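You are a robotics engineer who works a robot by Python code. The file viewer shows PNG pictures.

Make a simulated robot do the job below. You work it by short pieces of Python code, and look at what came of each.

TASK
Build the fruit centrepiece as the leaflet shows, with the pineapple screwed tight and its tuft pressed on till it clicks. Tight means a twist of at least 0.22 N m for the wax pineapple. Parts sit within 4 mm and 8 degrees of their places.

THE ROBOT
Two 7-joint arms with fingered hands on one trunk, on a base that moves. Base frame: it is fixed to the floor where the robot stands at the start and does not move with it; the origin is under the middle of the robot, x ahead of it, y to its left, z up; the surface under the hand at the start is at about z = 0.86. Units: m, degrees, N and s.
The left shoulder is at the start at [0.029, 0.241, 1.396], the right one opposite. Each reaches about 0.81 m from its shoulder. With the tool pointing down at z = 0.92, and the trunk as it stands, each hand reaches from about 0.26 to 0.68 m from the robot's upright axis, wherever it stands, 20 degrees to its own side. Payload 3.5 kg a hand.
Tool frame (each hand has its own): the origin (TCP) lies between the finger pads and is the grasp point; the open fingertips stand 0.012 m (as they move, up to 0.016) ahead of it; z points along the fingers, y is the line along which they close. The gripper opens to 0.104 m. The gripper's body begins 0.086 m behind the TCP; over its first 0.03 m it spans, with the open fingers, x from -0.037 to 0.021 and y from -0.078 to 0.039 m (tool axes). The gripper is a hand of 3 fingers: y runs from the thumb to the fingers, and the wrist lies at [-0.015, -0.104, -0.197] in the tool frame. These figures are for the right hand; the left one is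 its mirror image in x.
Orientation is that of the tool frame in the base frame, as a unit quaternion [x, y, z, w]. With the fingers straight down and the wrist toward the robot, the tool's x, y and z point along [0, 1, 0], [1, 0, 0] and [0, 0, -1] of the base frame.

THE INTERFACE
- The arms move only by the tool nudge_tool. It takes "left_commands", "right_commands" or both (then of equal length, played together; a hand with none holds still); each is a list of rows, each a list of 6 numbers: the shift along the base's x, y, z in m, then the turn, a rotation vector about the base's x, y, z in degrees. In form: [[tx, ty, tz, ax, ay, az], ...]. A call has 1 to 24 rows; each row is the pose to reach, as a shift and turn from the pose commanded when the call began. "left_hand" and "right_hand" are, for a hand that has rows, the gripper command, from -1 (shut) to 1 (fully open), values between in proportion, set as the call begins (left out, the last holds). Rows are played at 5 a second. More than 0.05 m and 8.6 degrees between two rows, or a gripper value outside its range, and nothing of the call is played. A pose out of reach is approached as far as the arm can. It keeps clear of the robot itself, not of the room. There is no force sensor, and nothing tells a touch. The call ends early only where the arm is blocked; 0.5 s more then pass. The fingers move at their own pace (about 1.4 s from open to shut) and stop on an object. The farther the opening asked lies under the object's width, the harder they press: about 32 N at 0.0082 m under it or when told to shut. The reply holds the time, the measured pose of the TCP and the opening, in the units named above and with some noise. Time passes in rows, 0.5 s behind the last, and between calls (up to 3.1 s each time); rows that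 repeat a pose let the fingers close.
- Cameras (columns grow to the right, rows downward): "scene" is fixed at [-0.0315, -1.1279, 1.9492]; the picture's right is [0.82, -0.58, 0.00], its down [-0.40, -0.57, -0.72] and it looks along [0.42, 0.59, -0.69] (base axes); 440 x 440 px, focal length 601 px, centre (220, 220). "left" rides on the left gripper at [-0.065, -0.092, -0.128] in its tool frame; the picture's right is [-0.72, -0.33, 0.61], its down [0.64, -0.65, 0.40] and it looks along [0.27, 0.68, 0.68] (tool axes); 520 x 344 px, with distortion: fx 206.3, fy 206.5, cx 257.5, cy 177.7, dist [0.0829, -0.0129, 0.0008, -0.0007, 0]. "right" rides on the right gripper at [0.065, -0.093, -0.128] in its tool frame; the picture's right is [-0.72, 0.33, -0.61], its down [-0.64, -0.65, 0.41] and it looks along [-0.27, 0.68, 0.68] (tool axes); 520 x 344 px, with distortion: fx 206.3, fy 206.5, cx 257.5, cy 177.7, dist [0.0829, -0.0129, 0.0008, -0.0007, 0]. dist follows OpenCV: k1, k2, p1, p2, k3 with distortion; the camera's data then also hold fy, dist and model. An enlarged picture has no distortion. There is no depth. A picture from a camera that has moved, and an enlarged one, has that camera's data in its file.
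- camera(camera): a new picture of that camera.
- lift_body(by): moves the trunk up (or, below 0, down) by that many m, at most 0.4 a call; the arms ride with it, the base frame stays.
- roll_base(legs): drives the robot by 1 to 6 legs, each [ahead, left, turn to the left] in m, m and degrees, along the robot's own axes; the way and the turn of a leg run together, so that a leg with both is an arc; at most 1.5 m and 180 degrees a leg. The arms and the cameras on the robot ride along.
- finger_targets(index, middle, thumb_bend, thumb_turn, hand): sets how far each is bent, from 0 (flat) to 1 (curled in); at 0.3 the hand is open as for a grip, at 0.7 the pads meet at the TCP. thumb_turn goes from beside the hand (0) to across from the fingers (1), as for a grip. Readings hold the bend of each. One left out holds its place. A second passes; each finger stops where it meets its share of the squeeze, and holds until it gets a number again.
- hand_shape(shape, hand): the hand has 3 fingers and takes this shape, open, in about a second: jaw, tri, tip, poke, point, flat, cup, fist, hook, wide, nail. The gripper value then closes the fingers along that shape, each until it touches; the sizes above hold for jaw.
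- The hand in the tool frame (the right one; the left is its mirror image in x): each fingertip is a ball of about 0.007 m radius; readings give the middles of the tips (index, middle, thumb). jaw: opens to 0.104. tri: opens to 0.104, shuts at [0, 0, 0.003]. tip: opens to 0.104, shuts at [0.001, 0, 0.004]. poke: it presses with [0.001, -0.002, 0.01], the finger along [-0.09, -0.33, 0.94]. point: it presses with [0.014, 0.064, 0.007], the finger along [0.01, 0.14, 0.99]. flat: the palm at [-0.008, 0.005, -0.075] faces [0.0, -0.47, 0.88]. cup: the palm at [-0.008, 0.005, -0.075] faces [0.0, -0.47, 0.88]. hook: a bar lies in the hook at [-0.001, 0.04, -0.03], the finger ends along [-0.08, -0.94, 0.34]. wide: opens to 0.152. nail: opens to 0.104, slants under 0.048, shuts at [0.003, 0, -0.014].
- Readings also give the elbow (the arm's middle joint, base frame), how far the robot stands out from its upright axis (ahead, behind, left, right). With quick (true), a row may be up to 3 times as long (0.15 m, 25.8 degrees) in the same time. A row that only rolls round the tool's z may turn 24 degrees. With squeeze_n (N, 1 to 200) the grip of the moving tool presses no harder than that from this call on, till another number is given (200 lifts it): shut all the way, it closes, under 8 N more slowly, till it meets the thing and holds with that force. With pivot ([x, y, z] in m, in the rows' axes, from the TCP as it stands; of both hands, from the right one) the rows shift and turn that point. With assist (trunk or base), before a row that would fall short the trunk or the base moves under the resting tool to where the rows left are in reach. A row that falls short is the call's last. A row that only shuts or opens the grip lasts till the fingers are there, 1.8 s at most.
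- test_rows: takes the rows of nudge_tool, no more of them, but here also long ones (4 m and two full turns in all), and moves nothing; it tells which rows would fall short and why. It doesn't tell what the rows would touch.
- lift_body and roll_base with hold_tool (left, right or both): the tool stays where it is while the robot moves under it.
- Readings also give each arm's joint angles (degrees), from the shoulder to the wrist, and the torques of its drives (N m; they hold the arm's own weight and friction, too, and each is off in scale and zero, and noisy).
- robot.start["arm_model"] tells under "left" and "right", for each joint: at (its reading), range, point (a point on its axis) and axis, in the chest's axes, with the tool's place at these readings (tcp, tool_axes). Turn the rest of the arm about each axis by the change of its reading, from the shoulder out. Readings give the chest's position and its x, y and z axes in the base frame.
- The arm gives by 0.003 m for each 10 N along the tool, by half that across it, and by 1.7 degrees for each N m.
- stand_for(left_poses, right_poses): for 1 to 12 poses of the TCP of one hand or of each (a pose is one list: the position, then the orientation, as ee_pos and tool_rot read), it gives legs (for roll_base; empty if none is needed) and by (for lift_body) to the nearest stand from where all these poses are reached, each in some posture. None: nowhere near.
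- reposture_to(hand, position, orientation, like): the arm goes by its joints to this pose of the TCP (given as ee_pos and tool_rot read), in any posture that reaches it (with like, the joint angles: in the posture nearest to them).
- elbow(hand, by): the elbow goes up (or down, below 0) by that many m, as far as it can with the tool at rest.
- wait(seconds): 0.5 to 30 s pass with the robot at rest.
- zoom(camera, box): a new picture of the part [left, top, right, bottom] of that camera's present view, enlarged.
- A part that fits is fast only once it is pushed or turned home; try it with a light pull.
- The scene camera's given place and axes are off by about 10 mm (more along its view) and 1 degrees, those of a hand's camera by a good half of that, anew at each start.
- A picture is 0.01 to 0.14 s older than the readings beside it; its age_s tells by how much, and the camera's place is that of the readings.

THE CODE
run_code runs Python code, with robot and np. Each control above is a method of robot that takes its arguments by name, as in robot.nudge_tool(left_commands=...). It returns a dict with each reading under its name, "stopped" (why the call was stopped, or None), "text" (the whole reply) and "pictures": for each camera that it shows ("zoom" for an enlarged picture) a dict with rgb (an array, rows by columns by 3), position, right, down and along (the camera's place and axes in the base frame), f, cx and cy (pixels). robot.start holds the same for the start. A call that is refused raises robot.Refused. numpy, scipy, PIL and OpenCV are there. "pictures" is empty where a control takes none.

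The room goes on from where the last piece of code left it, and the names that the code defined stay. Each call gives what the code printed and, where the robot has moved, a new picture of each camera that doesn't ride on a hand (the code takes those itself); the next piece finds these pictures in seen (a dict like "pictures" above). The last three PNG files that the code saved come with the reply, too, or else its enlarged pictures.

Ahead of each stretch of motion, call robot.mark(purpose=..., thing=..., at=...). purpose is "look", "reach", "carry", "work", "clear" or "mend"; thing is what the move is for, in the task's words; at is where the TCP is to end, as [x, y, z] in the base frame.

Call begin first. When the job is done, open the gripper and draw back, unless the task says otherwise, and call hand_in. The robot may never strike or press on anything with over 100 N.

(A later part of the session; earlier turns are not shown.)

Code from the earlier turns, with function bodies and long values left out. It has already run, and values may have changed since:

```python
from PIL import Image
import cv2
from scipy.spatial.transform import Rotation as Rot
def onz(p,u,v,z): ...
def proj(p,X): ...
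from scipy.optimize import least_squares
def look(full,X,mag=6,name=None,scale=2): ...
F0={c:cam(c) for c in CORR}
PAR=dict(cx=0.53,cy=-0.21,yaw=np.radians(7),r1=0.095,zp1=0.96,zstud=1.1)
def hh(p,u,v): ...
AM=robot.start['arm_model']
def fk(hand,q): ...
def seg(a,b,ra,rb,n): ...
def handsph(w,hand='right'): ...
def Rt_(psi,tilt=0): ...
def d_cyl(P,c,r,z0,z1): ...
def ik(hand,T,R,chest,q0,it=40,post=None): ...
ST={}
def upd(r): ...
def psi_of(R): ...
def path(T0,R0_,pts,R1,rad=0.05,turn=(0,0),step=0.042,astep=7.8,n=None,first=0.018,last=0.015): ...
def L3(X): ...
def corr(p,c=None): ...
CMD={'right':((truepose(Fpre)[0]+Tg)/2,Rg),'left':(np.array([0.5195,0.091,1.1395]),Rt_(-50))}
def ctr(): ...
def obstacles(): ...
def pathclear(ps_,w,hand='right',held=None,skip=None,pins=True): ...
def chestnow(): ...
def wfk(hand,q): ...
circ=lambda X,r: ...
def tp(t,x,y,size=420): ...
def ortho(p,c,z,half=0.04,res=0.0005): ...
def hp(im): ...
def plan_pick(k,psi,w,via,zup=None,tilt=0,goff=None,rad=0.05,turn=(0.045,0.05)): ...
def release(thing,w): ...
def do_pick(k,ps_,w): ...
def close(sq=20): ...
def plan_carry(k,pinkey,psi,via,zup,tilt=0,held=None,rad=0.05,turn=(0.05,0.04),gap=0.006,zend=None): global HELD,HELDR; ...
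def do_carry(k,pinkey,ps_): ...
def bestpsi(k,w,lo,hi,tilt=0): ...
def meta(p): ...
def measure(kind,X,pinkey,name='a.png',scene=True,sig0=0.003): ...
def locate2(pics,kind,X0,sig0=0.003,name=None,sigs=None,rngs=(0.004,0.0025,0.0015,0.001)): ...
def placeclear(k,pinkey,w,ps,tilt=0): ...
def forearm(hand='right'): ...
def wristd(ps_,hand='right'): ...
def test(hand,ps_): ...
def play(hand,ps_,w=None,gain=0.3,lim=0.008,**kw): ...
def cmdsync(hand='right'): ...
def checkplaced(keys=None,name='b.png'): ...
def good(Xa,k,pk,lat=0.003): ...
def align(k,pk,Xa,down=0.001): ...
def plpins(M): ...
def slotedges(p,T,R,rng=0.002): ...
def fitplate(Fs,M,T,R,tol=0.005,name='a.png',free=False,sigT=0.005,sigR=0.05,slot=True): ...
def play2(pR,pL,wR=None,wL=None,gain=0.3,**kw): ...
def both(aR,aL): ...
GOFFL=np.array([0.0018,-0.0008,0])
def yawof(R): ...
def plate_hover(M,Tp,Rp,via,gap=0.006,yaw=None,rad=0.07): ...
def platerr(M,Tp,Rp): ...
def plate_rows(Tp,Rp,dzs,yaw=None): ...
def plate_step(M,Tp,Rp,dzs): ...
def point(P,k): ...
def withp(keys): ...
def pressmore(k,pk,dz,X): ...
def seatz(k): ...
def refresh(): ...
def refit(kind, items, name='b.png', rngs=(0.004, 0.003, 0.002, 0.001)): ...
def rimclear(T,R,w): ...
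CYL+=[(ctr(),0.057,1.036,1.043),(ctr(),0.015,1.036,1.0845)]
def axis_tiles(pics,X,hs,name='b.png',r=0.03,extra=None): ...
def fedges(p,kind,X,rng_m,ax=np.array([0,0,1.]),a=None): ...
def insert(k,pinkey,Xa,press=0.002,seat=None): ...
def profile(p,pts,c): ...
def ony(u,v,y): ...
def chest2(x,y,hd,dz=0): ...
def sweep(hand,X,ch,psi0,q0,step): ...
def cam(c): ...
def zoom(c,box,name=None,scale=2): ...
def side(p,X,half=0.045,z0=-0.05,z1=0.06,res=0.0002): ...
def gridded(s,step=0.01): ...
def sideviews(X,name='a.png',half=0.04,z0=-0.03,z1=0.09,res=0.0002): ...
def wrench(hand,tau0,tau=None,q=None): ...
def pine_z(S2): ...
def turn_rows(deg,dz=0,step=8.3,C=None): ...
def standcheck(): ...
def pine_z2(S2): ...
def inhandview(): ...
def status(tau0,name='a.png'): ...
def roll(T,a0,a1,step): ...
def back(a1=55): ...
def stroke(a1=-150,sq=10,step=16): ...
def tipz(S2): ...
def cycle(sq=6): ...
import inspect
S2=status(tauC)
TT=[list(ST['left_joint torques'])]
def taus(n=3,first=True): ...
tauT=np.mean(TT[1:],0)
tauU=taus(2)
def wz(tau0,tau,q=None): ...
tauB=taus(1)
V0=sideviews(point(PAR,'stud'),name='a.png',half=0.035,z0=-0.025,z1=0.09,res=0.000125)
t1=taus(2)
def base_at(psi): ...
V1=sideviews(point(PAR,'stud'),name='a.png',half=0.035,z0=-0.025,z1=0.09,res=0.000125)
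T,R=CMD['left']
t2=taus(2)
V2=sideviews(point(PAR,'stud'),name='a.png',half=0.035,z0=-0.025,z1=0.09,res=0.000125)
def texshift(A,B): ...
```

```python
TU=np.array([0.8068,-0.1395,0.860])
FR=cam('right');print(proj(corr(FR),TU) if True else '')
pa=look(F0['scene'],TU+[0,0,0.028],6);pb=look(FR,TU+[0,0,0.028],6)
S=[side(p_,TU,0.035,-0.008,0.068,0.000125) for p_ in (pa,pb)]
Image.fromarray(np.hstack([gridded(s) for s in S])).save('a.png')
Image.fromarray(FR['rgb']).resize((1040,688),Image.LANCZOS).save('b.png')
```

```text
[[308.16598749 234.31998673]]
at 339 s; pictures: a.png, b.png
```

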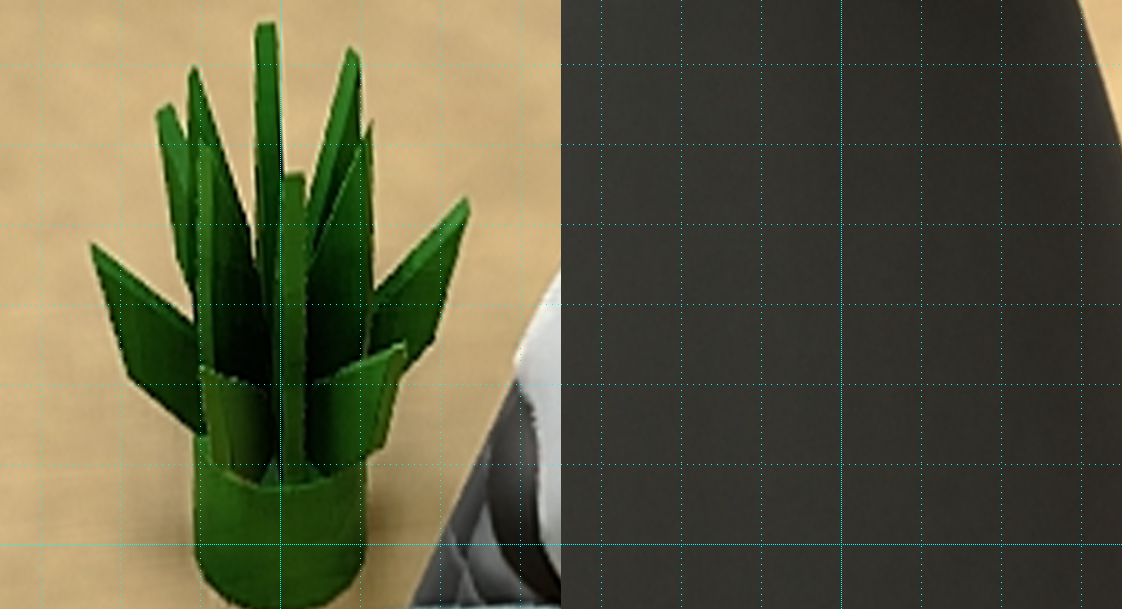

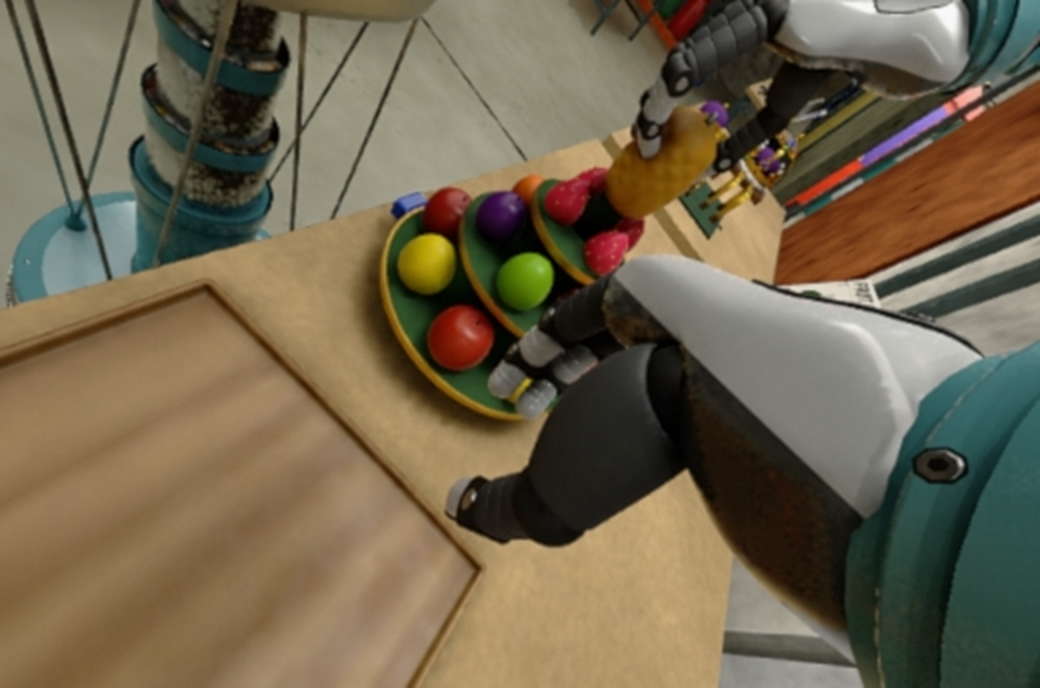

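```python
PT=np.r_[ctr(),1.175]
for hand,psis_ in (('left',(-45,-15,10)),('right',(0,25,50))):
    for ps in psis_:
        poses_=[L3(TU+[0,0,0.012])+[float(x) for x in Rt_(ps).as_quat()],L3(PT+[0,0,0.03])+[float(x) for x in Rt_(ps).as_quat()]]
        r=robot.stand_for(**{hand+'_poses':poses_});print(hand,ps,r['text'][:300])
p_=zoom('scene',[195,50,275,130],'a.png')
```

```text
left -45 legs: [[0.15, -0.15, 0.0]]
by: -0.1
left -15 legs: [[0.075, -0.075, 0.0], [0.0, 0.0, -15.0]]
by: -0.1
left 10 legs: [[0.075, -0.075, 0.0], [0.0, 0.0, -15.0]]
by: -0.1
right 0 legs: [[0.075, 0.0, 0.0], [0.0, 0.0, 15.0]]
by: -0.1
right 25 legs: [[0.075, 0.075, 0.0]]
by: -0.2
right 50 legs: [[0.15, 0.0, 0.0]]
by: -0.1
at 339 s; pictures: scene, a.png
```

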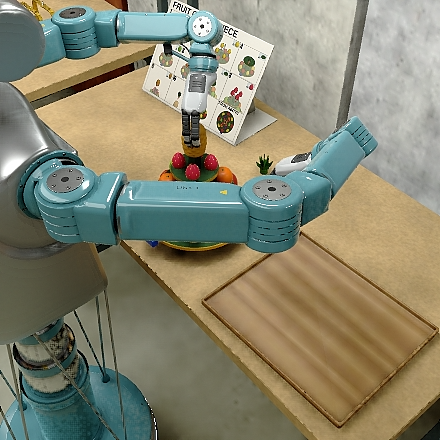

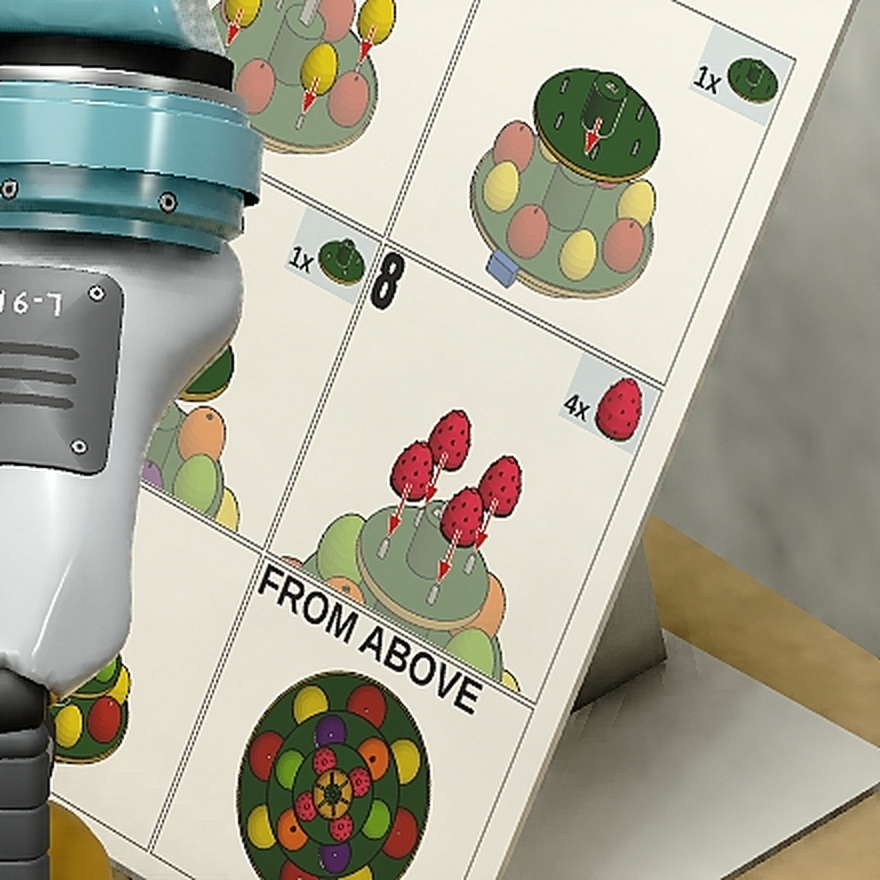

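```python
C=ctr()
if len(CYL)==4: CYL+= [(C,0.030,1.084,1.145),(C,0.022,1.145,1.158),(C,0.012,1.158,1.162),(C,0.004,1.16,1.17)]
T,R=CMD['left']
W1=np.array([0.70,-0.16,1.185]);PSI1=-20
ps1=path(T,R,[T+[0,0,0.085],W1],Rt_(PSI1),rad=0.035,turn=(0.03,0))
print(len(ps1),pathclear(ps1,0.076,'left',pins=False),wristd(ps1,'left').round(3));print(test('left',ps1))
# after the base turn
q=np.array(ST['left_joint angles'],float)
for Tq,Rq in ps1: q,e,m,el=ik('left',Tq,Rq,chestnow(),q,10)
print(q.round(),e,m,el.round(2))
def armclear(hand,q,ch):
    cp,cR=ch;p,Rm,P,ax=fk(hand,q);P=cp+P@cR.T;A=np.vstack([seg(P[3],P[5],0.055,0.05,20),seg(P[1],P[3],0.065,0.06,20)]);cy,sp=obstacles()
    return int(1000*min([(d_cyl(A[:,:3],*c)-A[:,3]).min() for c in cy]+[(np.linalg.norm(A[:,:3]-c,axis=1)-r-A[:,3]).min() for c,r in sp]))
for hd_ in (-22,-26):
  ch=chest2(0.1007,-0.2088,hd_);Sh=ch[0]+ch[1]@[0.02,0.2405,0]
  for ps in (-45,-30,-15,0):
    qq=q.copy()
    qq=ik('left',W1,Rt_(PSI1),ch,qq,30)[0]
    Tg=TU+[0,0,0.0145];qq,e,m,el=ik('left',Tg,Rt_(ps),ch,qq,40)
    A=handsph(0.076,'left');P=Tg+Rt_(ps).apply(A[:,:3]);cy,sp=obstacles()
    hc=min([(d_cyl(P,*c)-A[:,3]).min() for c in cy]+[(np.linalg.norm(P-c,axis=1)-r-A[:,3]).min() for c,r in sp])
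    wd=np.linalg.norm(Tg+Rt_(ps).apply([-0.015,-0.104,-0.197])-Sh);wd2=np.linalg.norm(Tg+Rt_(ps).apply([0.015,-0.104,-0.197])-Sh)
    print(hd_,ps,'tuft',qq.round(),round(e,4),round(m),el.round(2),'arm',armclear('left',qq,ch),'hand',int(hc*1000),round(wd,3),round(wd2,3))
  for ps in (-90,-60,-30,0):
    Tg=np.r_[C,1.19];q3,e,m,el=ik('left',Tg,Rt_(ps),ch,qq,60);print('    pin',ps,q3.round(),round(e,4),round(m),el.round(2),round(np.linalg.norm(Tg+Rt_(ps).apply([0.015,-0.104,-0.197])-Sh),3))
print(AM['left']['range'])
```

```text
16 [6, 10, 19, 29, 38, 43, 46, 48, 54, 64, 68, 72, 76, 80, 85, 91] [0.547 0.543 0.532 0.523 0.519 0.517 0.515 0.512 0.51  0.509 0.508 0.509
 0.511 0.515 0.52  0.527]
True
[ 98.   5. -81.  62.  71. -68.  31.] 2.2974391052246993e-14 28.47857733744424 [0.41 0.08 1.33]
-22 -45 tuft [ 60.  31. -63.  38.  85. -39. -31.] 0.0 36 [0.5  0.03 1.17] arm 105 hand 54 0.551 0.568
-22 -30 tuft [ 61.  35. -73.  49.  66. -35.   8.] 0.0 47 [0.49 0.05 1.17] arm 89 hand 40 0.543 0.553
-22 -15 tuft [ 61.  35. -74.  54.  46. -40.  39.] 0.0 52 [0.49 0.05 1.17] arm 70 hand 38 0.543 0.544
-22 0 tuft [ 61.  32. -74.  55.  35. -49.  61.] 0.0 53 [0.49 0.04 1.16] arm 53 hand 48 0.55 0.542
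    pin -90 [ 87.  59. -66. 116. 102. -72. -10.] 0.0 28 [0.49 0.16 1.3 ] 0.355
    pin -60 [ 94.  61. -72. 128.  83. -72.  31.] 0.0 16 [0.48 0.16 1.31] 0.307
    pin -30 [108.  55. -87. 134.  71. -83.  72.] 0.0 10 [0.49 0.14 1.35] 0.283
    pin 0 [ 123.   42. -102.  131.   76.  -94.  108.] 0.0 13 [0.5  0.09 1.42] 0.294
-26 -45 tuft [ 58.  40. -66.  48.  85. -36. -23.] 0.0 46 [0.51 0.06 1.17] arm 110 hand 54 0.537 0.554
-26 -30 tuft [ 59.  43. -74.  57.  64. -34.  15.] 0.0 55 [0.51 0.07 1.17] arm 92 hand 40 0.529 0.539
-26 -15 tuft [ 59.  42. -74.  61.  45. -41.  45.] 0.0 59 [0.5  0.06 1.17] arm 71 hand 38 0.528 0.53
-26 0 tuft [ 59.  40. -74.  62.  35. -51.  65.] 0.0 60 [0.51 0.05 1.17] arm 54 hand 48 0.535 0.528
    pin -90 [ 86.  65. -64. 120. 103. -72.  -8.] 0.0 24 [0.49 0.16 1.3 ] 0.339
    pin -60 [ 93.  67. -70. 132.  83. -73.  33.] 0.0 12 [0.49 0.16 1.31] 0.292
    pin -30 [108.  60. -86. 137.  72. -85.  74.] 0.0 7 [0.5  0.14 1.35] 0.267
    pin 0 [ 124.   47. -103.  135.   77.  -96.  110.] 0.0 9 [0.51 0.08 1.41] 0.278
[[-66.0, 170.0], [-23.0, 147.0], [-147.0, 147.0], [2.0, 144.0], [-164.0, 164.0], [-115.0, 115.0], [-172.0, 172.0]]
at 339 s; pictures: scene
```

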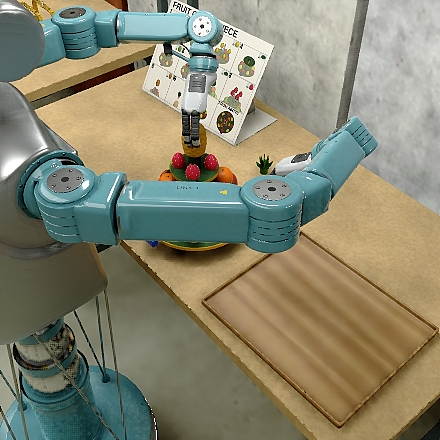

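```python
T,R=CMD['left']
robot.mark(purpose='clear',thing='pineapple',at=L3(T+[0,0,0.06]))
play('left',[(T,R)],w=0.076,gain=0)
tU2=np.array(ST['left_joint torques']);print(tU2,'twist was',wz(tU2,t2))
V3=sideviews(point(PAR,'stud'),name='a.png',half=0.035,z0=-0.025,z1=0.09,res=0.000125);print(pine_z2(V3),'rot',texshift(V0,V3),texshift(V2,V3));standcheck()
assert ST['left_grip_width']>0.07
robot.mark(purpose='reach',thing='tuft',at=L3(W1))
play('left',ps1,gain=0.3)
V4=sideviews(point(PAR,'stud'),name='a.png',half=0.035,z0=-0.025,z1=0.09,res=0.000125);print(pine_z2(V4),'rot',texshift(V3,V4));standcheck()
FL=cam('left');FL1=FL;pT1=look(FL,TU+[0,0,0.025],6,'b.png')
PINV=[look(F0['scene'],np.r_[C,1.16],6),look(cam('right'),np.r_[C,1.16],6)]
Image.fromarray(FL['rgb']).resize((1040,688),Image.LANCZOS).save('c.png')
```

```text
left n=1 t=340.2 err [-0.  -0.1 -1.3] deg [-0.02  0.26  0.16] w 0.077 elb [0.41 0.04 1.31] q [ 95  -1 -85  52 125 -91 -84] 
[16.83 -0.82  5.94 -0.29  0.58  0.04  0.25] twist was (array([-1.14, -0.61, -0.53,  0.37]), array([ 0.14, -0.26, -0.09, -0.15, -0.03, -0.02,  0.01]))
[np.float64(-22.47), np.float64(-14.17)] rot [(-7.6, 5, 0.92), (-8.6, 3, 0.78)] [(0.5, -2, 0.98), (0.0, -2, 0.87)]
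  stand [('p1', [-0.7, 2.1]), ('p2', [-0.0, 1.0]), ('q2', [-2.2, 6.3]), ('q3', [-0.4, 2.7])]
left n=16 t=343.9 err [ 2.6 -0.1  0.3] deg [ 0.04 -0.25  0.05] w 0.0772 elb [0.39 0.07 1.41] q [ 115    3 -113   62  100  -49   32] 
[np.float64(-22.48), np.float64(-14.12)] rot [(0.0, -1, 0.97), (-0.2, 0, 0.84)]
  stand [('p1', [-0.8, 2.3]), ('p2', [0.0, 1.1]), ('q2', [-2.2, 6.4]), ('q3', [-0.4, 3.1])]
at 344 s; pictures: scene, a.png, b.png, c.png
```

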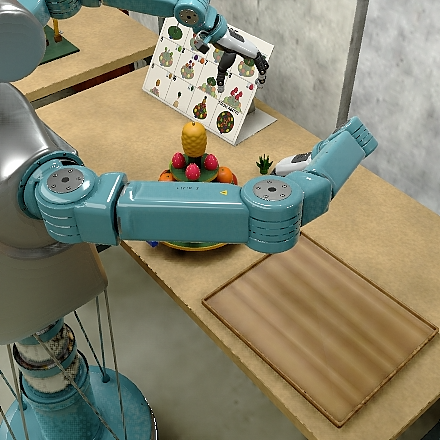

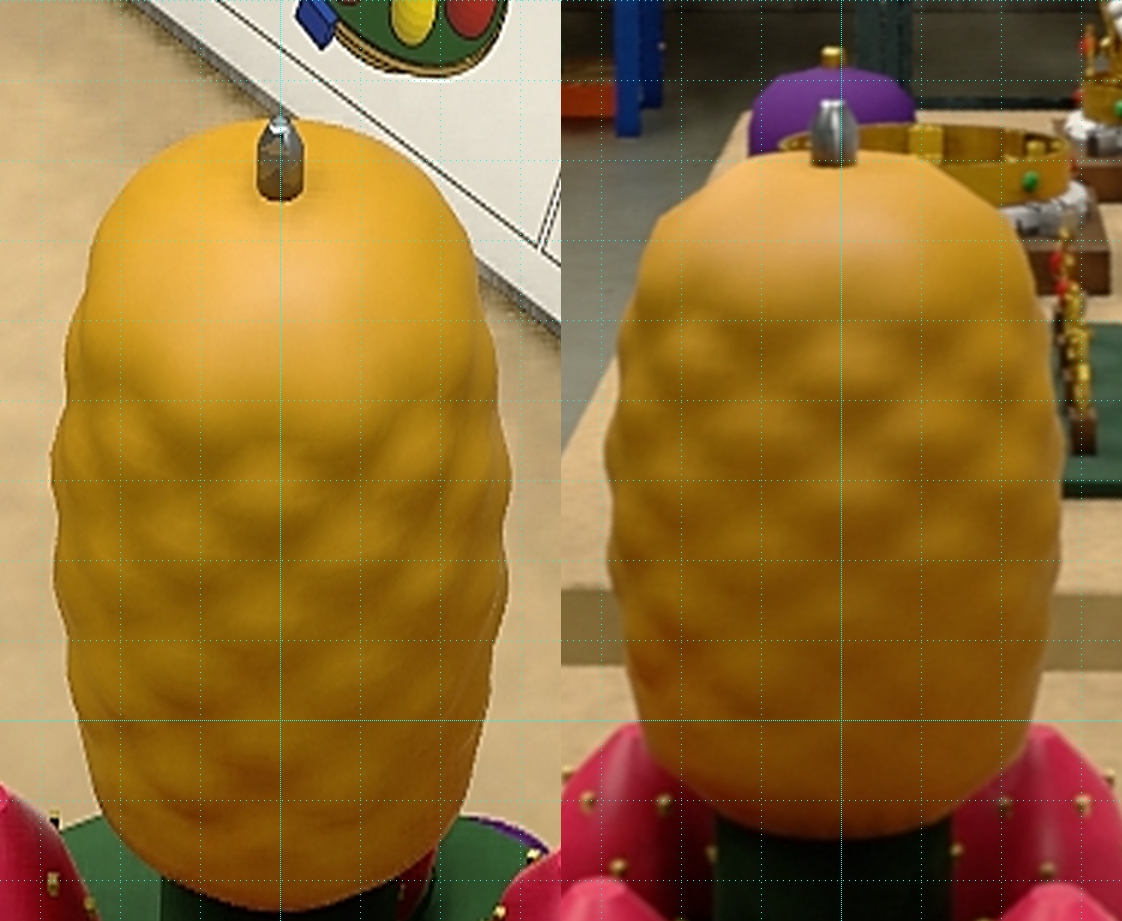

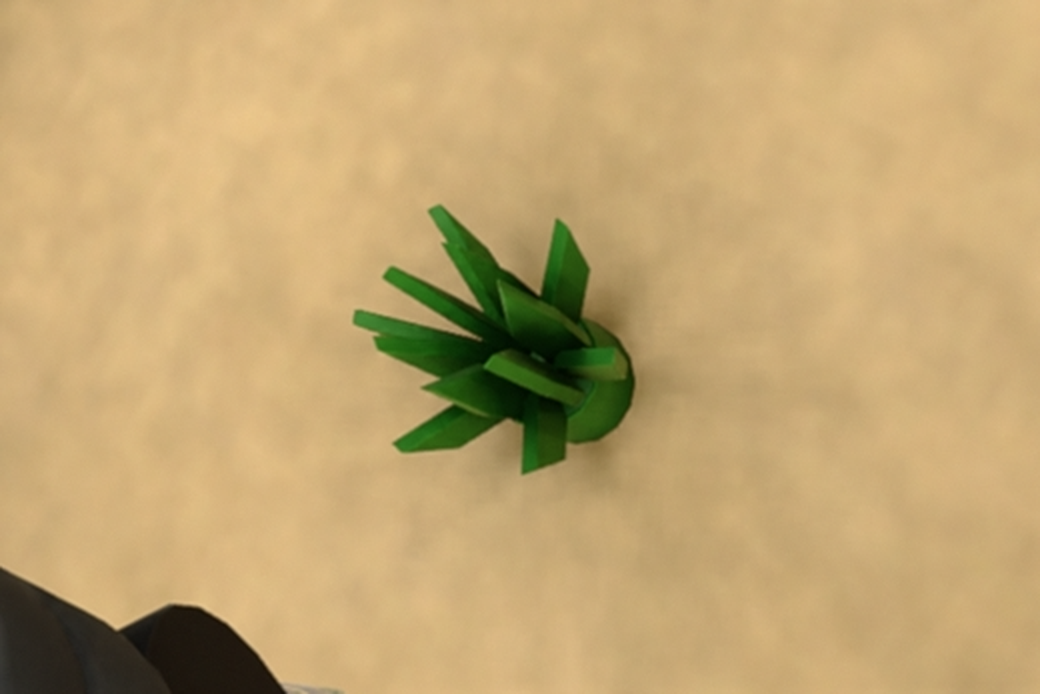

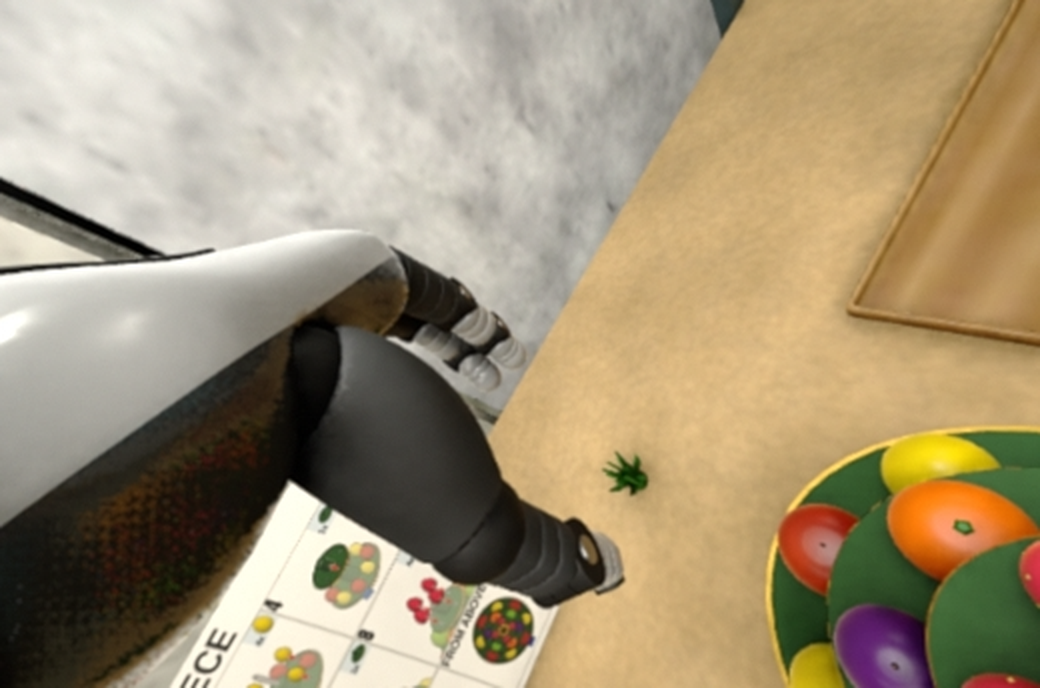

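```python
outer=[(560,220),(436,207),(376,341),(398,447),(528,470),(617,362)]
inner=[(447,243),(388,273),(356,318),(424,388),(490,362),(501,283)]
pS=look(F0['scene'],TU+[0,0,0.028],6)
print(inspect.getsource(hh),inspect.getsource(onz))
def ring(pts,z):
    P=np.array([onz(*hh(pT1,u,v),z) for u,v in pts]);c=P.mean(0);d=P-c;ang=np.degrees(np.arctan2(d[:,1],d[:,0]))
    return c.round(4),np.linalg.norm(d,axis=1).round(4),ang.round(0),round(np.degrees(np.angle(np.exp(6j*np.radians(ang)).sum()))/6,1)
for z in (0.893,0.897,0.901): print(z,ring(outer,z))
for z in (0.91,0.915,0.92): print(z,ring(inner,z))
# pin position
S=[side(p_,np.r_[C,1.16],0.016,-0.012,0.02,0.00006) for p_ in PINV]
Image.fromarray(np.hstack([gridded(s,0.005) for s in S])).save('a.png');print([s[3] for s in S],C)
pl_=zoom('scene',[165,72,245,140],'b.png')
```

```text
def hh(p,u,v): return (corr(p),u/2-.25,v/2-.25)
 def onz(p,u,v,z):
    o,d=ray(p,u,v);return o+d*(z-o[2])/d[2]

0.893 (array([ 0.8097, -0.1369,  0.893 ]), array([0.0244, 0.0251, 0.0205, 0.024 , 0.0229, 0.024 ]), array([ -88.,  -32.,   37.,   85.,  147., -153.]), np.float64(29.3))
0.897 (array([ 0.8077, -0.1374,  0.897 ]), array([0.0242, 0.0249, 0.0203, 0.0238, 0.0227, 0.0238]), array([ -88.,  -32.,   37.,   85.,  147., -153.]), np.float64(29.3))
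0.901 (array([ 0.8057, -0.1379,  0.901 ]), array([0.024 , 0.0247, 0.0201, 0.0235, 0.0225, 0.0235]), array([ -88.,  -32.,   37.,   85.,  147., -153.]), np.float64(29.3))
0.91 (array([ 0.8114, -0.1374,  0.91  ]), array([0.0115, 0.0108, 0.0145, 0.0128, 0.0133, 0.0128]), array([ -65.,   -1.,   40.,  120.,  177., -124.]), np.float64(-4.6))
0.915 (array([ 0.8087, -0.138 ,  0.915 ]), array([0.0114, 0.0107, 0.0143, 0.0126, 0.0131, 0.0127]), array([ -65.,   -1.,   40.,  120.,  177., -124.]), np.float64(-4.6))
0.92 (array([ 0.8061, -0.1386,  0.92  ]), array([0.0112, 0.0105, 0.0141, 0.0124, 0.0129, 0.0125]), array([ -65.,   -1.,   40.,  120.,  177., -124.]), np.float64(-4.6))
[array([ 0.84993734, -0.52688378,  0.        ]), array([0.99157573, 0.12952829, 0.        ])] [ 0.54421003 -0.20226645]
at 344 s; pictures: a.png, b.png
```

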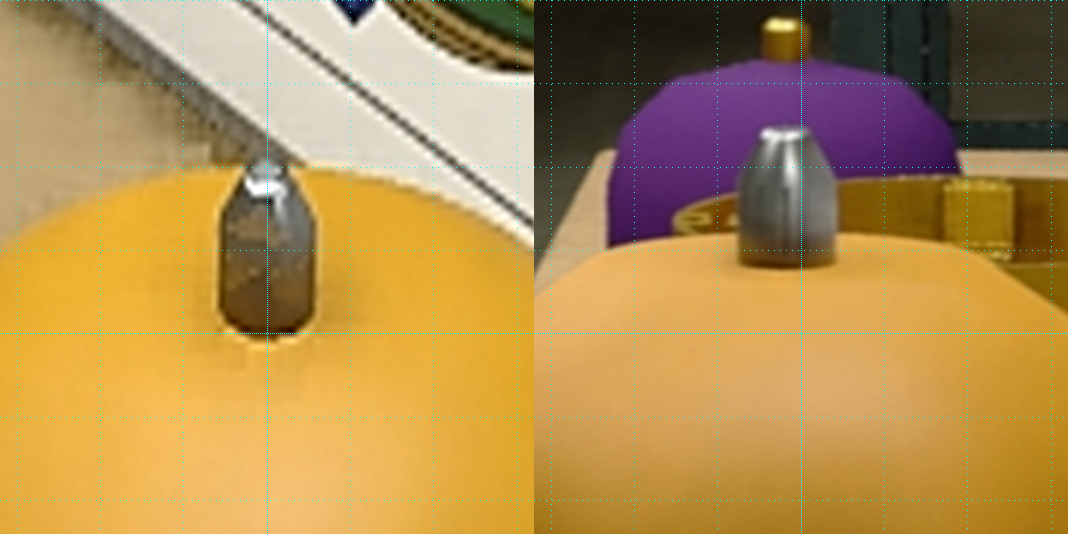

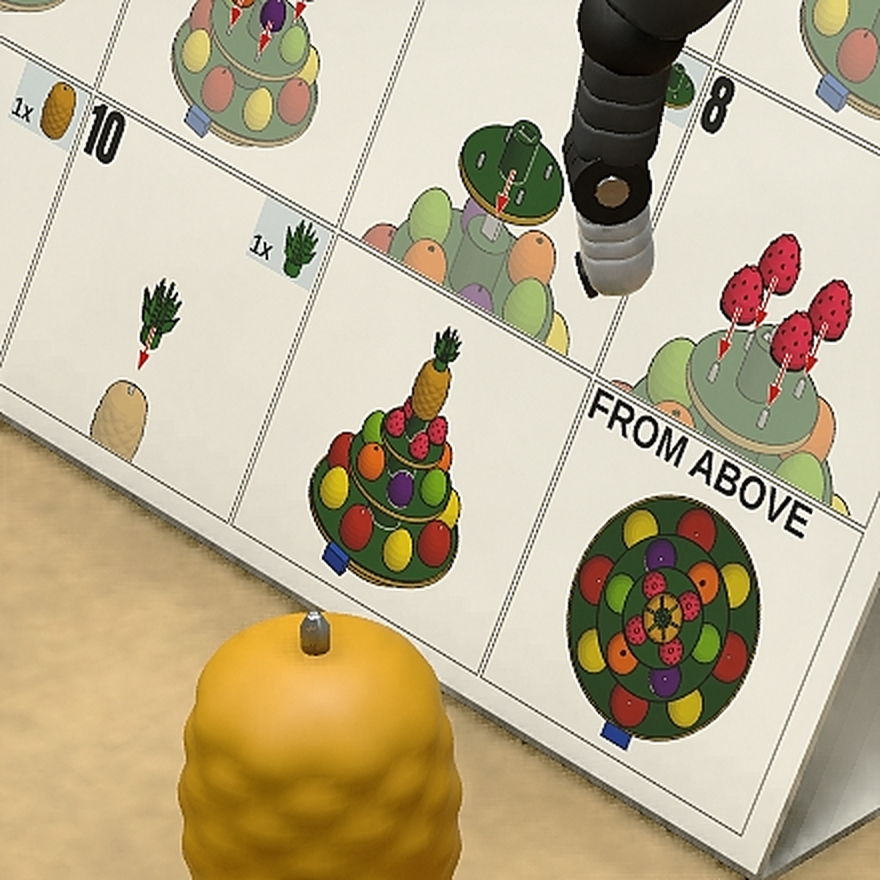

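```python
PIN=np.array([0.5435,-0.2035,1.1585]);TU=np.array([0.8073,-0.1383,0.860])
robot.mark(purpose='reach',thing='tuft',at=L3(TU+[0,0,0.0145]))
r=upd(robot.roll_base(legs=[[0,0,-32]],hold_tool='left'));RIGHTREF=None
print(r['text'])
for hd_ in ('left','right'):
    CMD[hd_]=(np.array(ST[hd_+'_ee_pos']),Rot.from_quat(ST[hd_+'_tool_rot']));d=cmdsync(hd_);print(hd_,CMD[hd_][0],d,psi_of(CMD[hd_][1]))
FL=cam('left');pT2=look(FL,TU+[0,0,0.025],6,'a.png');FR=cam('right');Image.fromarray(FR['rgb']).resize((1040,688),Image.LANCZOS).save('b.png')
```

```text
t: 348.8
left_ee_pos: [0.7011, -0.1578, 1.1841]
left_tool_rot: [0.819, 0.574, -0.002, 0.001]
left_grip_width: 0.0772
left_shape: jaw
left_bend: [0.41, 0.41, 0.4, 0.99]
left_fingertips: [[-0.0064, 0.0445, 0.0041], [0.0114, 0.0446, 0.0041], [0.0005, -0.0472, 0.0025]]
left_joint angles: [138.7, 50.7, -135.3, 106.1, 82.1, -53.1, 59.7]
left_joint torques: [12.94, -4.49, 6.73, -2.6, -0.31, 0.29, 0.23]
left_elbow: [0.4701, 0.1283, 1.4328]
right_ee_pos: [0.4136, -0.6888, 1.0785]
right_tool_rot: [0.103, 0.995, 0.002, -0.002]
right_grip_width: 0.0401
right_shape: jaw
right_bend: [0.54, 0.54, 0.55, 1.0]
right_fingertips: [[0.0069, 0.0287, 0.0038], [-0.0112, 0.029, 0.0037], [-0.0004, -0.0296, 0.0029]]
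right_joint angles: [96.4, 52.8, -100.3, 70.3, 131.9, -81.5, -90.0]
right_joint torques: [18.12, -0.53, 6.71, -0.37, 0.79, -0.07, 0.09]
right_elbow: [0.1368, -0.7348, 1.3101]
trunk travel left (down, up): [-0.399, 0.355]
robot x, y, heading: [0.098, -0.2101, -23.8]
stands out: [0.602, 0.24, 0.538, 0.529]
chest position: [0.1202, -0.2187, 1.306]
chest axes: [[0.9128, -0.4036, -0.0621], [0.4044, 0.9146, 0.0001], [0.0568, -0.0252, 0.9981]]
left [ 0.7011 -0.1578  1.1841] [ 0.00015355 -0.0004771  -0.00018274] -19.950336794781936
right [ 0.4136 -0.6888  1.0785] [ 0.00129353 -0.00039563  0.00127342] 78.17941098529475
at 349 s; pictures: scene, a.png, b.png
```

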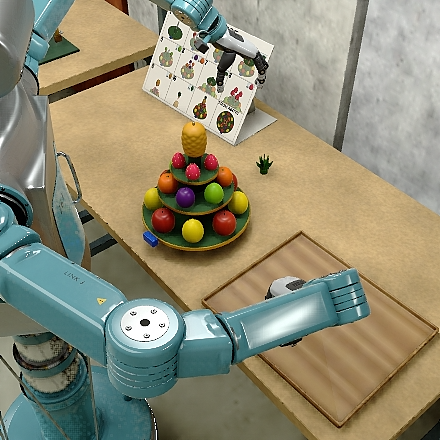

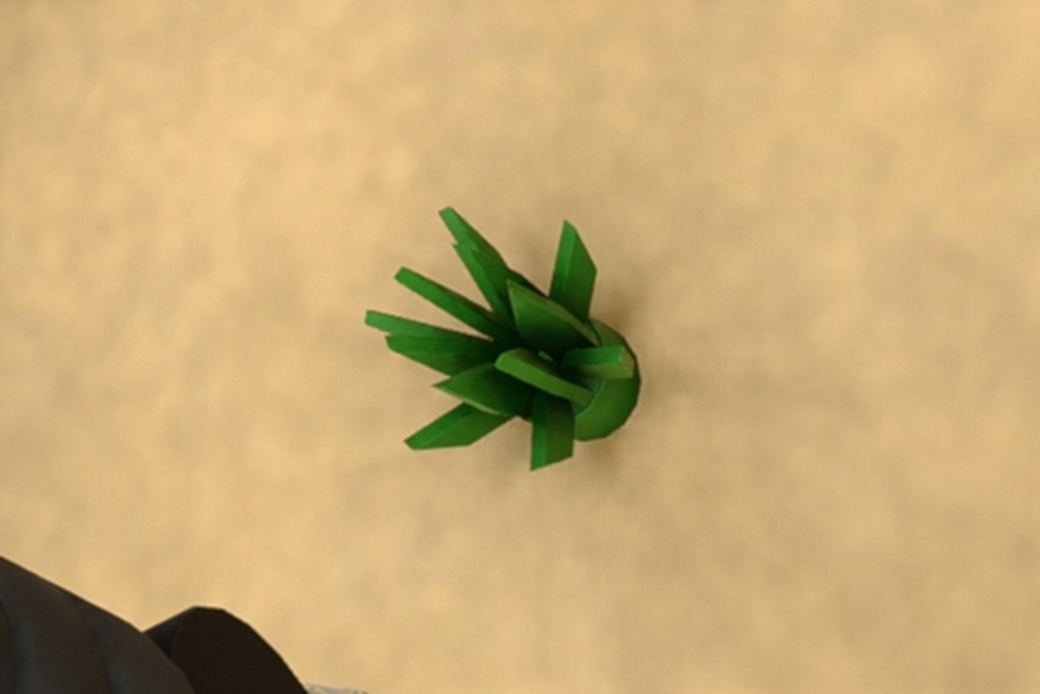

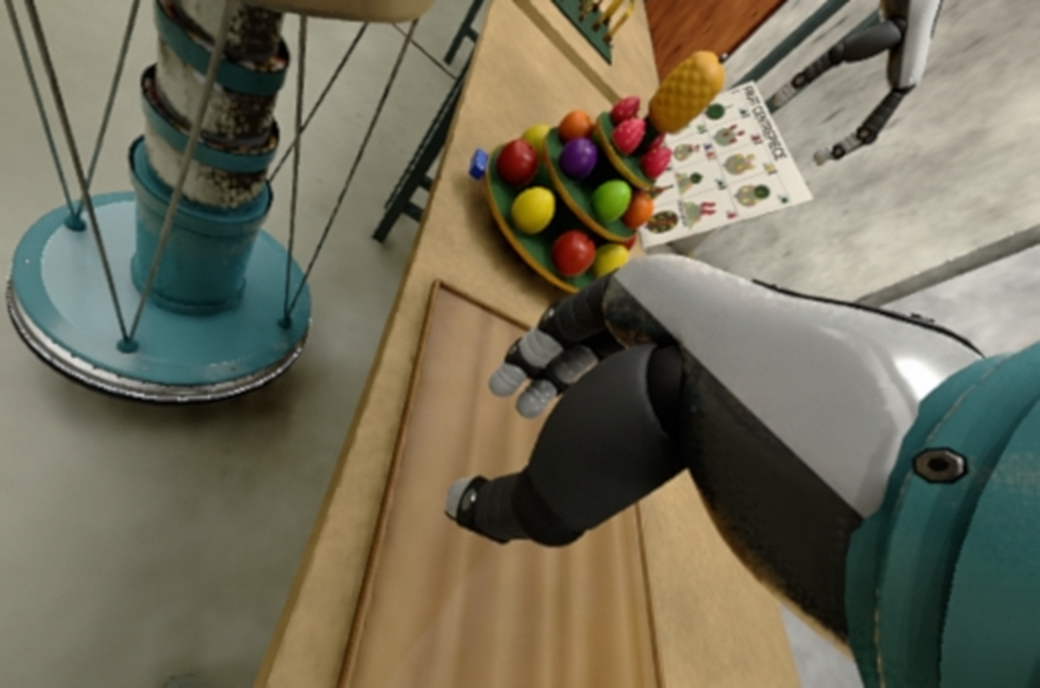

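```python
PSG=-8;RgT=Rt_(PSG);TgT=TU+[0,0,0.0145]-RgT.apply(GOFFL*[1,1,0])
T,R=CMD['left'];Tp=TgT+[0,0,0.062]
ps2=path(T,R,[TgT+[0,0,0.17],Tp],RgT,rad=0.08,turn=(0,0.05))
full=ps2+[(TgT+[0,0,0.03],RgT),(TgT,RgT)]
print(len(ps2),pathclear(full,0.07,'left',pins=False),wristd(full,'left').round(3));ok=test('left',full);print(ok)
q=np.array(ST['left_joint angles'],float);ac=[]
for Tq,Rq in full: q,e,m,el=ik('left',Tq,Rq,chestnow(),q,8);ac.append(armclear('left',q,chestnow()))
print(ac,q.round(),el.round(2))
assert ok and min(ac)>30 and min(pathclear(full,0.07,'left',pins=False))>25
play('left',ps2,w=0.066,gain=0.2);print('forearm',forearm('left'),armclear('left',ST['left_joint angles'],chestnow()))
FL=cam('left');pT3=look(FL,TU+[0,0,0.025],3.5,'b.png');pS3=look(F0['scene'],TU+[0,0,0.045],6)
S=[side(p_,TU,0.055,-0.012,0.10,0.0002) for p_ in (pS3,)]
Image.fromarray(np.hstack([gridded(s) for s in S])).save('a.png')
```

```text
9 [100, 107, 99, 91, 89, 89, 95, 83, 74, 57, 42] [0.4   0.412 0.431 0.452 0.472 0.488 0.5   0.507 0.512 0.524 0.536]
True
[180, 167, 151, 139, 128, 116, 105, 100, 98, 82, 64] [ 68.  38. -92.  58.  46. -40.  61.] [0.51 0.05 1.19]
left n=9 t=351.1 err [ 2.   0.9 -0.1] deg [ 0.24 -0.1  -0.19] w 0.0667 elb [0.53 0.06 1.27] q [  90   40 -121   68   59  -37   71] 
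forearm 98 98
at 351 s; pictures: scene, b.png, a.png
```

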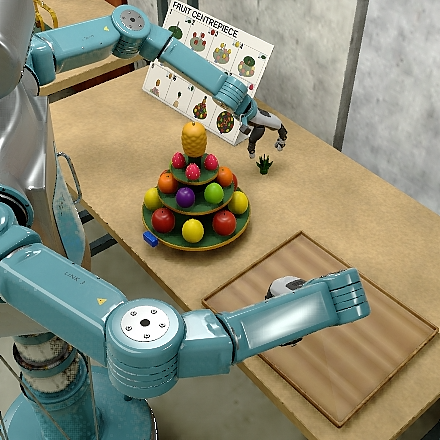

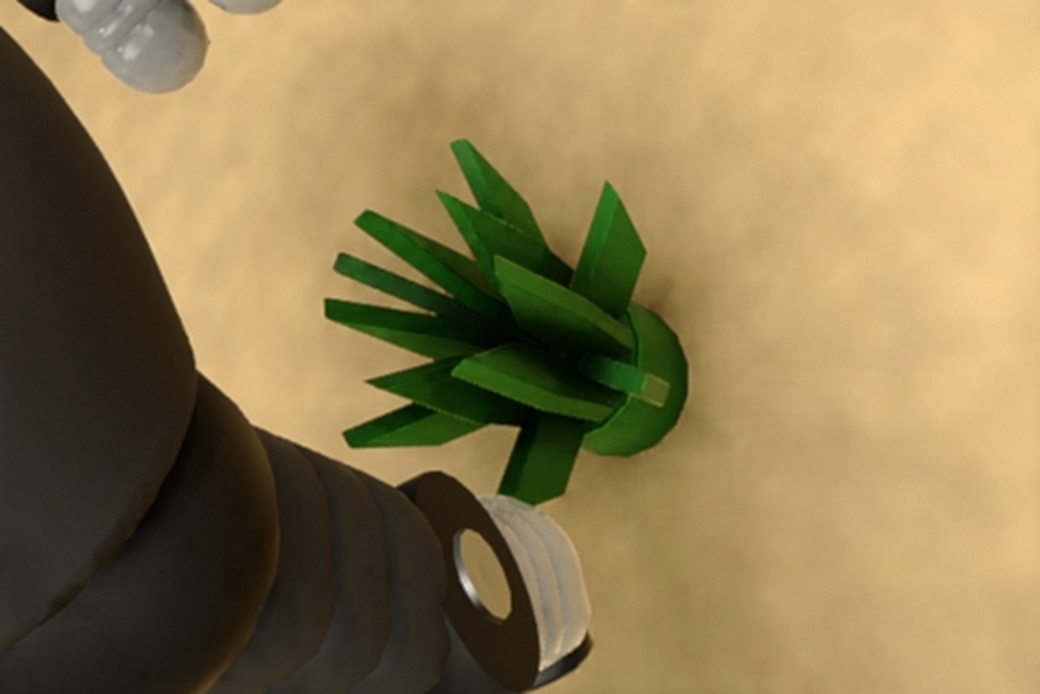

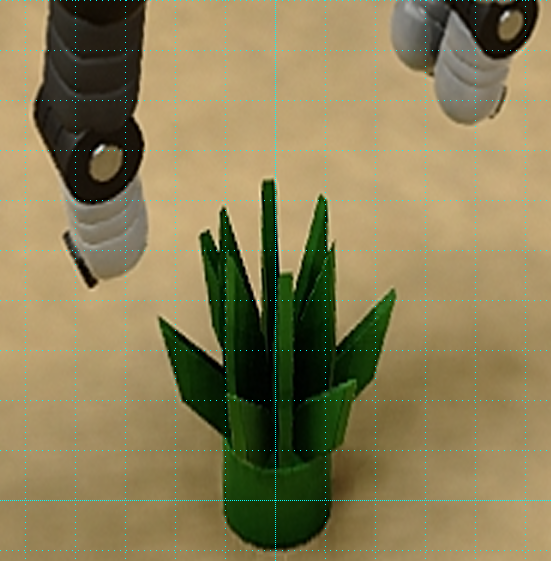

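```python
bot=[(658,314),(677,336),(688,368),(686,400),(674,426),(655,447),(629,456),(600,454)]
top=[(634,330),(637,355),(630,395),(612,415),(590,428)]
def circfit(p,pts,z,r=None,c0=TU):
    P=np.array([onz(*hh(p,u,v),z) for u,v in pts])[:,:2]
    f=lambda x:np.linalg.norm(P-x[:2],axis=1)-(x[2] if r is None else r)
    s=least_squares(f,np.r_[c0[:2],0.0108]);return s.x.round(4),(s.fun*1000).round(1)
print(circfit(pT3,bot,0.860),circfit(pT3,bot,0.860,0.0108))
for z in (0.874,0.876,0.878): print(z,circfit(pT3,top,z,0.0108))
pT1_=pT1;pT1=pT3
outer=[(611,184),(460,141),(339,262),(347,438),(647,383)]
for z in (0.895,0.897,0.899):
    P=np.array([onz(*hh(pT3,u,v),z) for u,v in outer]);c,_=circfit(pT3,outer,z);d=P[:,:2]-c[:2];print(z,c,np.degrees(np.arctan2(d[:,1],d[:,0])).round(0))
print(ST['left_ee_pos'],CMD['left'][0],cmdsync('left'),ST['left_fingertips'])
```

```text
(array([ 0.8079, -0.1397,  0.0109]), array([ 0.1, -0. , -0. , -0. , -0.1,  0.2, -0. , -0.1])) (array([ 0.8078, -0.1398,  0.0108]), array([ 0.2,  0. , -0.1, -0.1, -0.1,  0.2,  0. ,  0. ]))
0.874 (array([ 0.8091, -0.1394,  0.0108]), array([-0.1, -0.1,  0.3, -0. , -0.2]))
0.876 (array([ 0.8082, -0.1398,  0.0108]), array([-0.1, -0.1,  0.4, -0. , -0.2]))
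0.878 (array([ 0.8073, -0.1403,  0.0108]), array([-0.1, -0.1,  0.4,  0. , -0.2]))
0.895 [ 0.8104 -0.1386  0.0246] [ -90.  -32.   28.   87. -151.]
0.897 [ 0.8093 -0.1392  0.0243] [ -90.  -32.   28.   87. -151.]
0.899 [ 0.8082 -0.1397  0.024 ] [ -90.  -32.   28.   87. -151.]
[0.8098, -0.1393, 0.9364] [ 0.80823336 -0.14001506  0.93648   ] [-0.00028829 -0.00035982  0.00048245] [[-0.006, 0.0398, 0.0042], [0.011, 0.0401, 0.0043], [-0.0004, -0.041, 0.0024]]
at 351 s; pictures: scene
```

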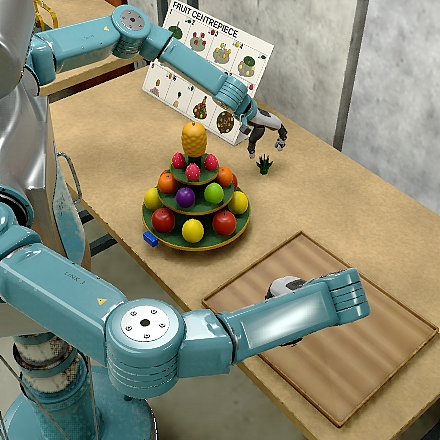

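```python
TU=np.array([0.8078,-0.1397,0.860]);TgT=TU+[0,0,0.0142]-RgT.apply(GOFFL*[1,1,0])
robot.mark(purpose='reach',thing='tuft',at=L3(TgT))
T,R=CMD['left'];ps3=path(T,R,[TgT+[-0.0006,-0.0002,0.03],TgT+[-0.0006,-0.0002,0]],RgT,rad=0.02,last=0.01)
play('left',ps3,gain=0.1);print('TCP-target',(np.array(ST['left_ee_pos'])-TgT)*1000,'forearm',forearm('left'))
tauG0=list(ST['left_joint torques'])
FL=cam('left');pT4=look(FL,TU+[0,0,0.016],3,'b.png');pS4=look(F0['scene'],TU+[0,0,0.025],6)
Image.fromarray(gridded(side(pS4,TU,0.055,-0.025,0.075,0.000125))).save('a.png')
```

```text
left n=4 t=352.3 err [ 0.2  0.6 -0.1] deg [ 0.31 -0.18 -0.35] w 0.0667 elb [0.53 0.03 1.23] q [  81   35 -119   58   56  -31   72] 
TCP-target [-0.44170287  0.393821   -0.1       ] forearm 64
at 352 s; pictures: scene, b.png, a.png
```

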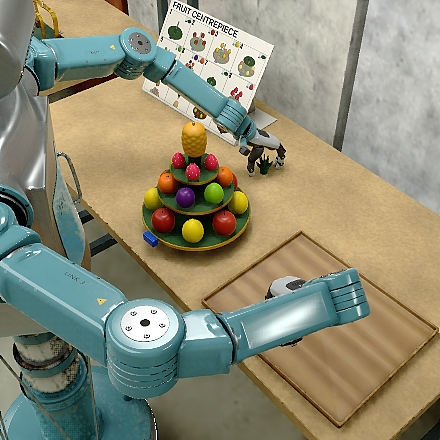

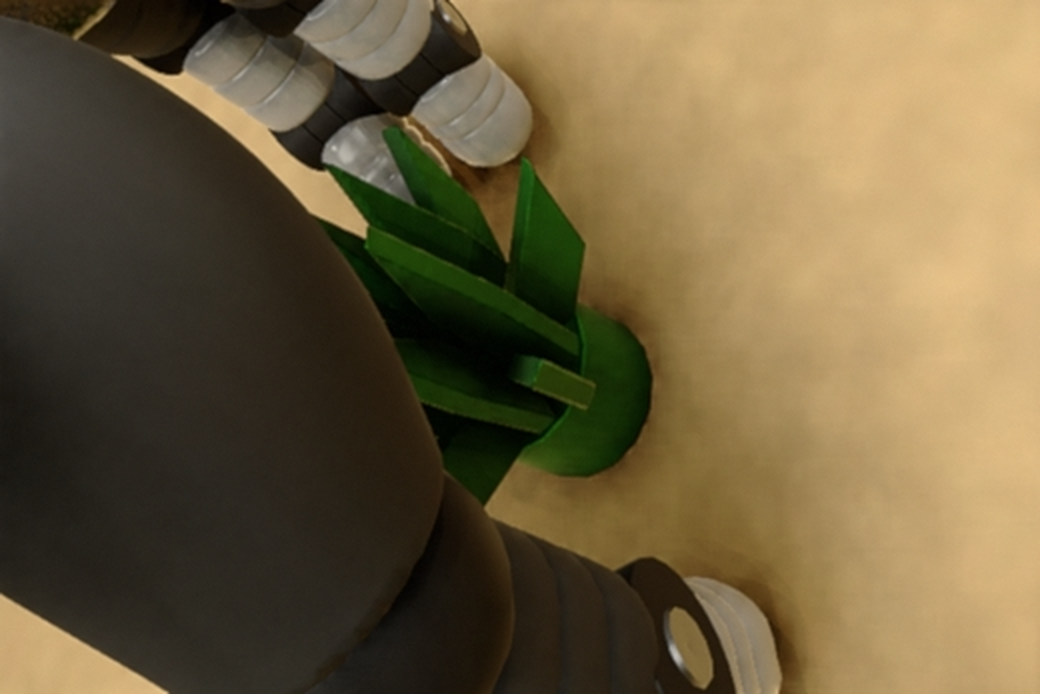

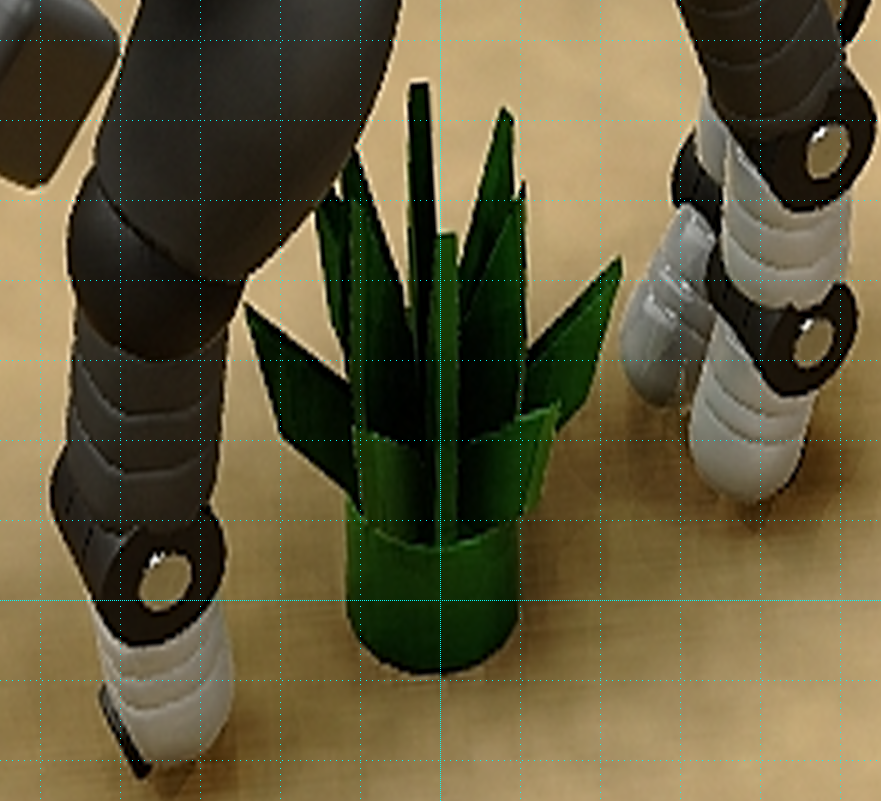

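```python
bot4=[(610,318),(637,340),(651,372),(650,405),(637,437),(616,464),(586,477),(555,474)]
print('before',circfit(pT4,bot4,0.860,0.0108))
play('left',[CMD['left']],w=0,squeeze_n=14,gain=0.1);print(ST['left_fingertips'],ST['left_bend'],ST['left_ee_pos'])
FL=cam('left');pT5=look(FL,TU+[0,0,0.016],3,'b.png');pS5=look(F0['scene'],TU+[0,0,0.025],6)
Image.fromarray(gridded(side(pS5,TU,0.055,-0.025,0.075,0.000125))).save('a.png')
```

```text
before (array([ 0.8074, -0.1374,  0.0108]), array([ 0.2, -0.1,  0.1,  0. , -0.1,  0.1,  0. ,  0.1]))
left n=1 t=355.2 err [0.1 0.6 0. ] deg [ 0.28 -0.17 -0.32] w 0.0125 elb [0.53 0.03 1.23] q [  81   35 -119   58   56  -31   72] 
[[-0.0062, 0.0115, 0.0034], [0.011, 0.0123, 0.0037], [-0.0012, -0.0184, 0.0027]] [0.68, 0.66, 0.63, 1.0] [0.8079, -0.1411, 0.8742]
at 355 s; pictures: scene, b.png, a.png
```

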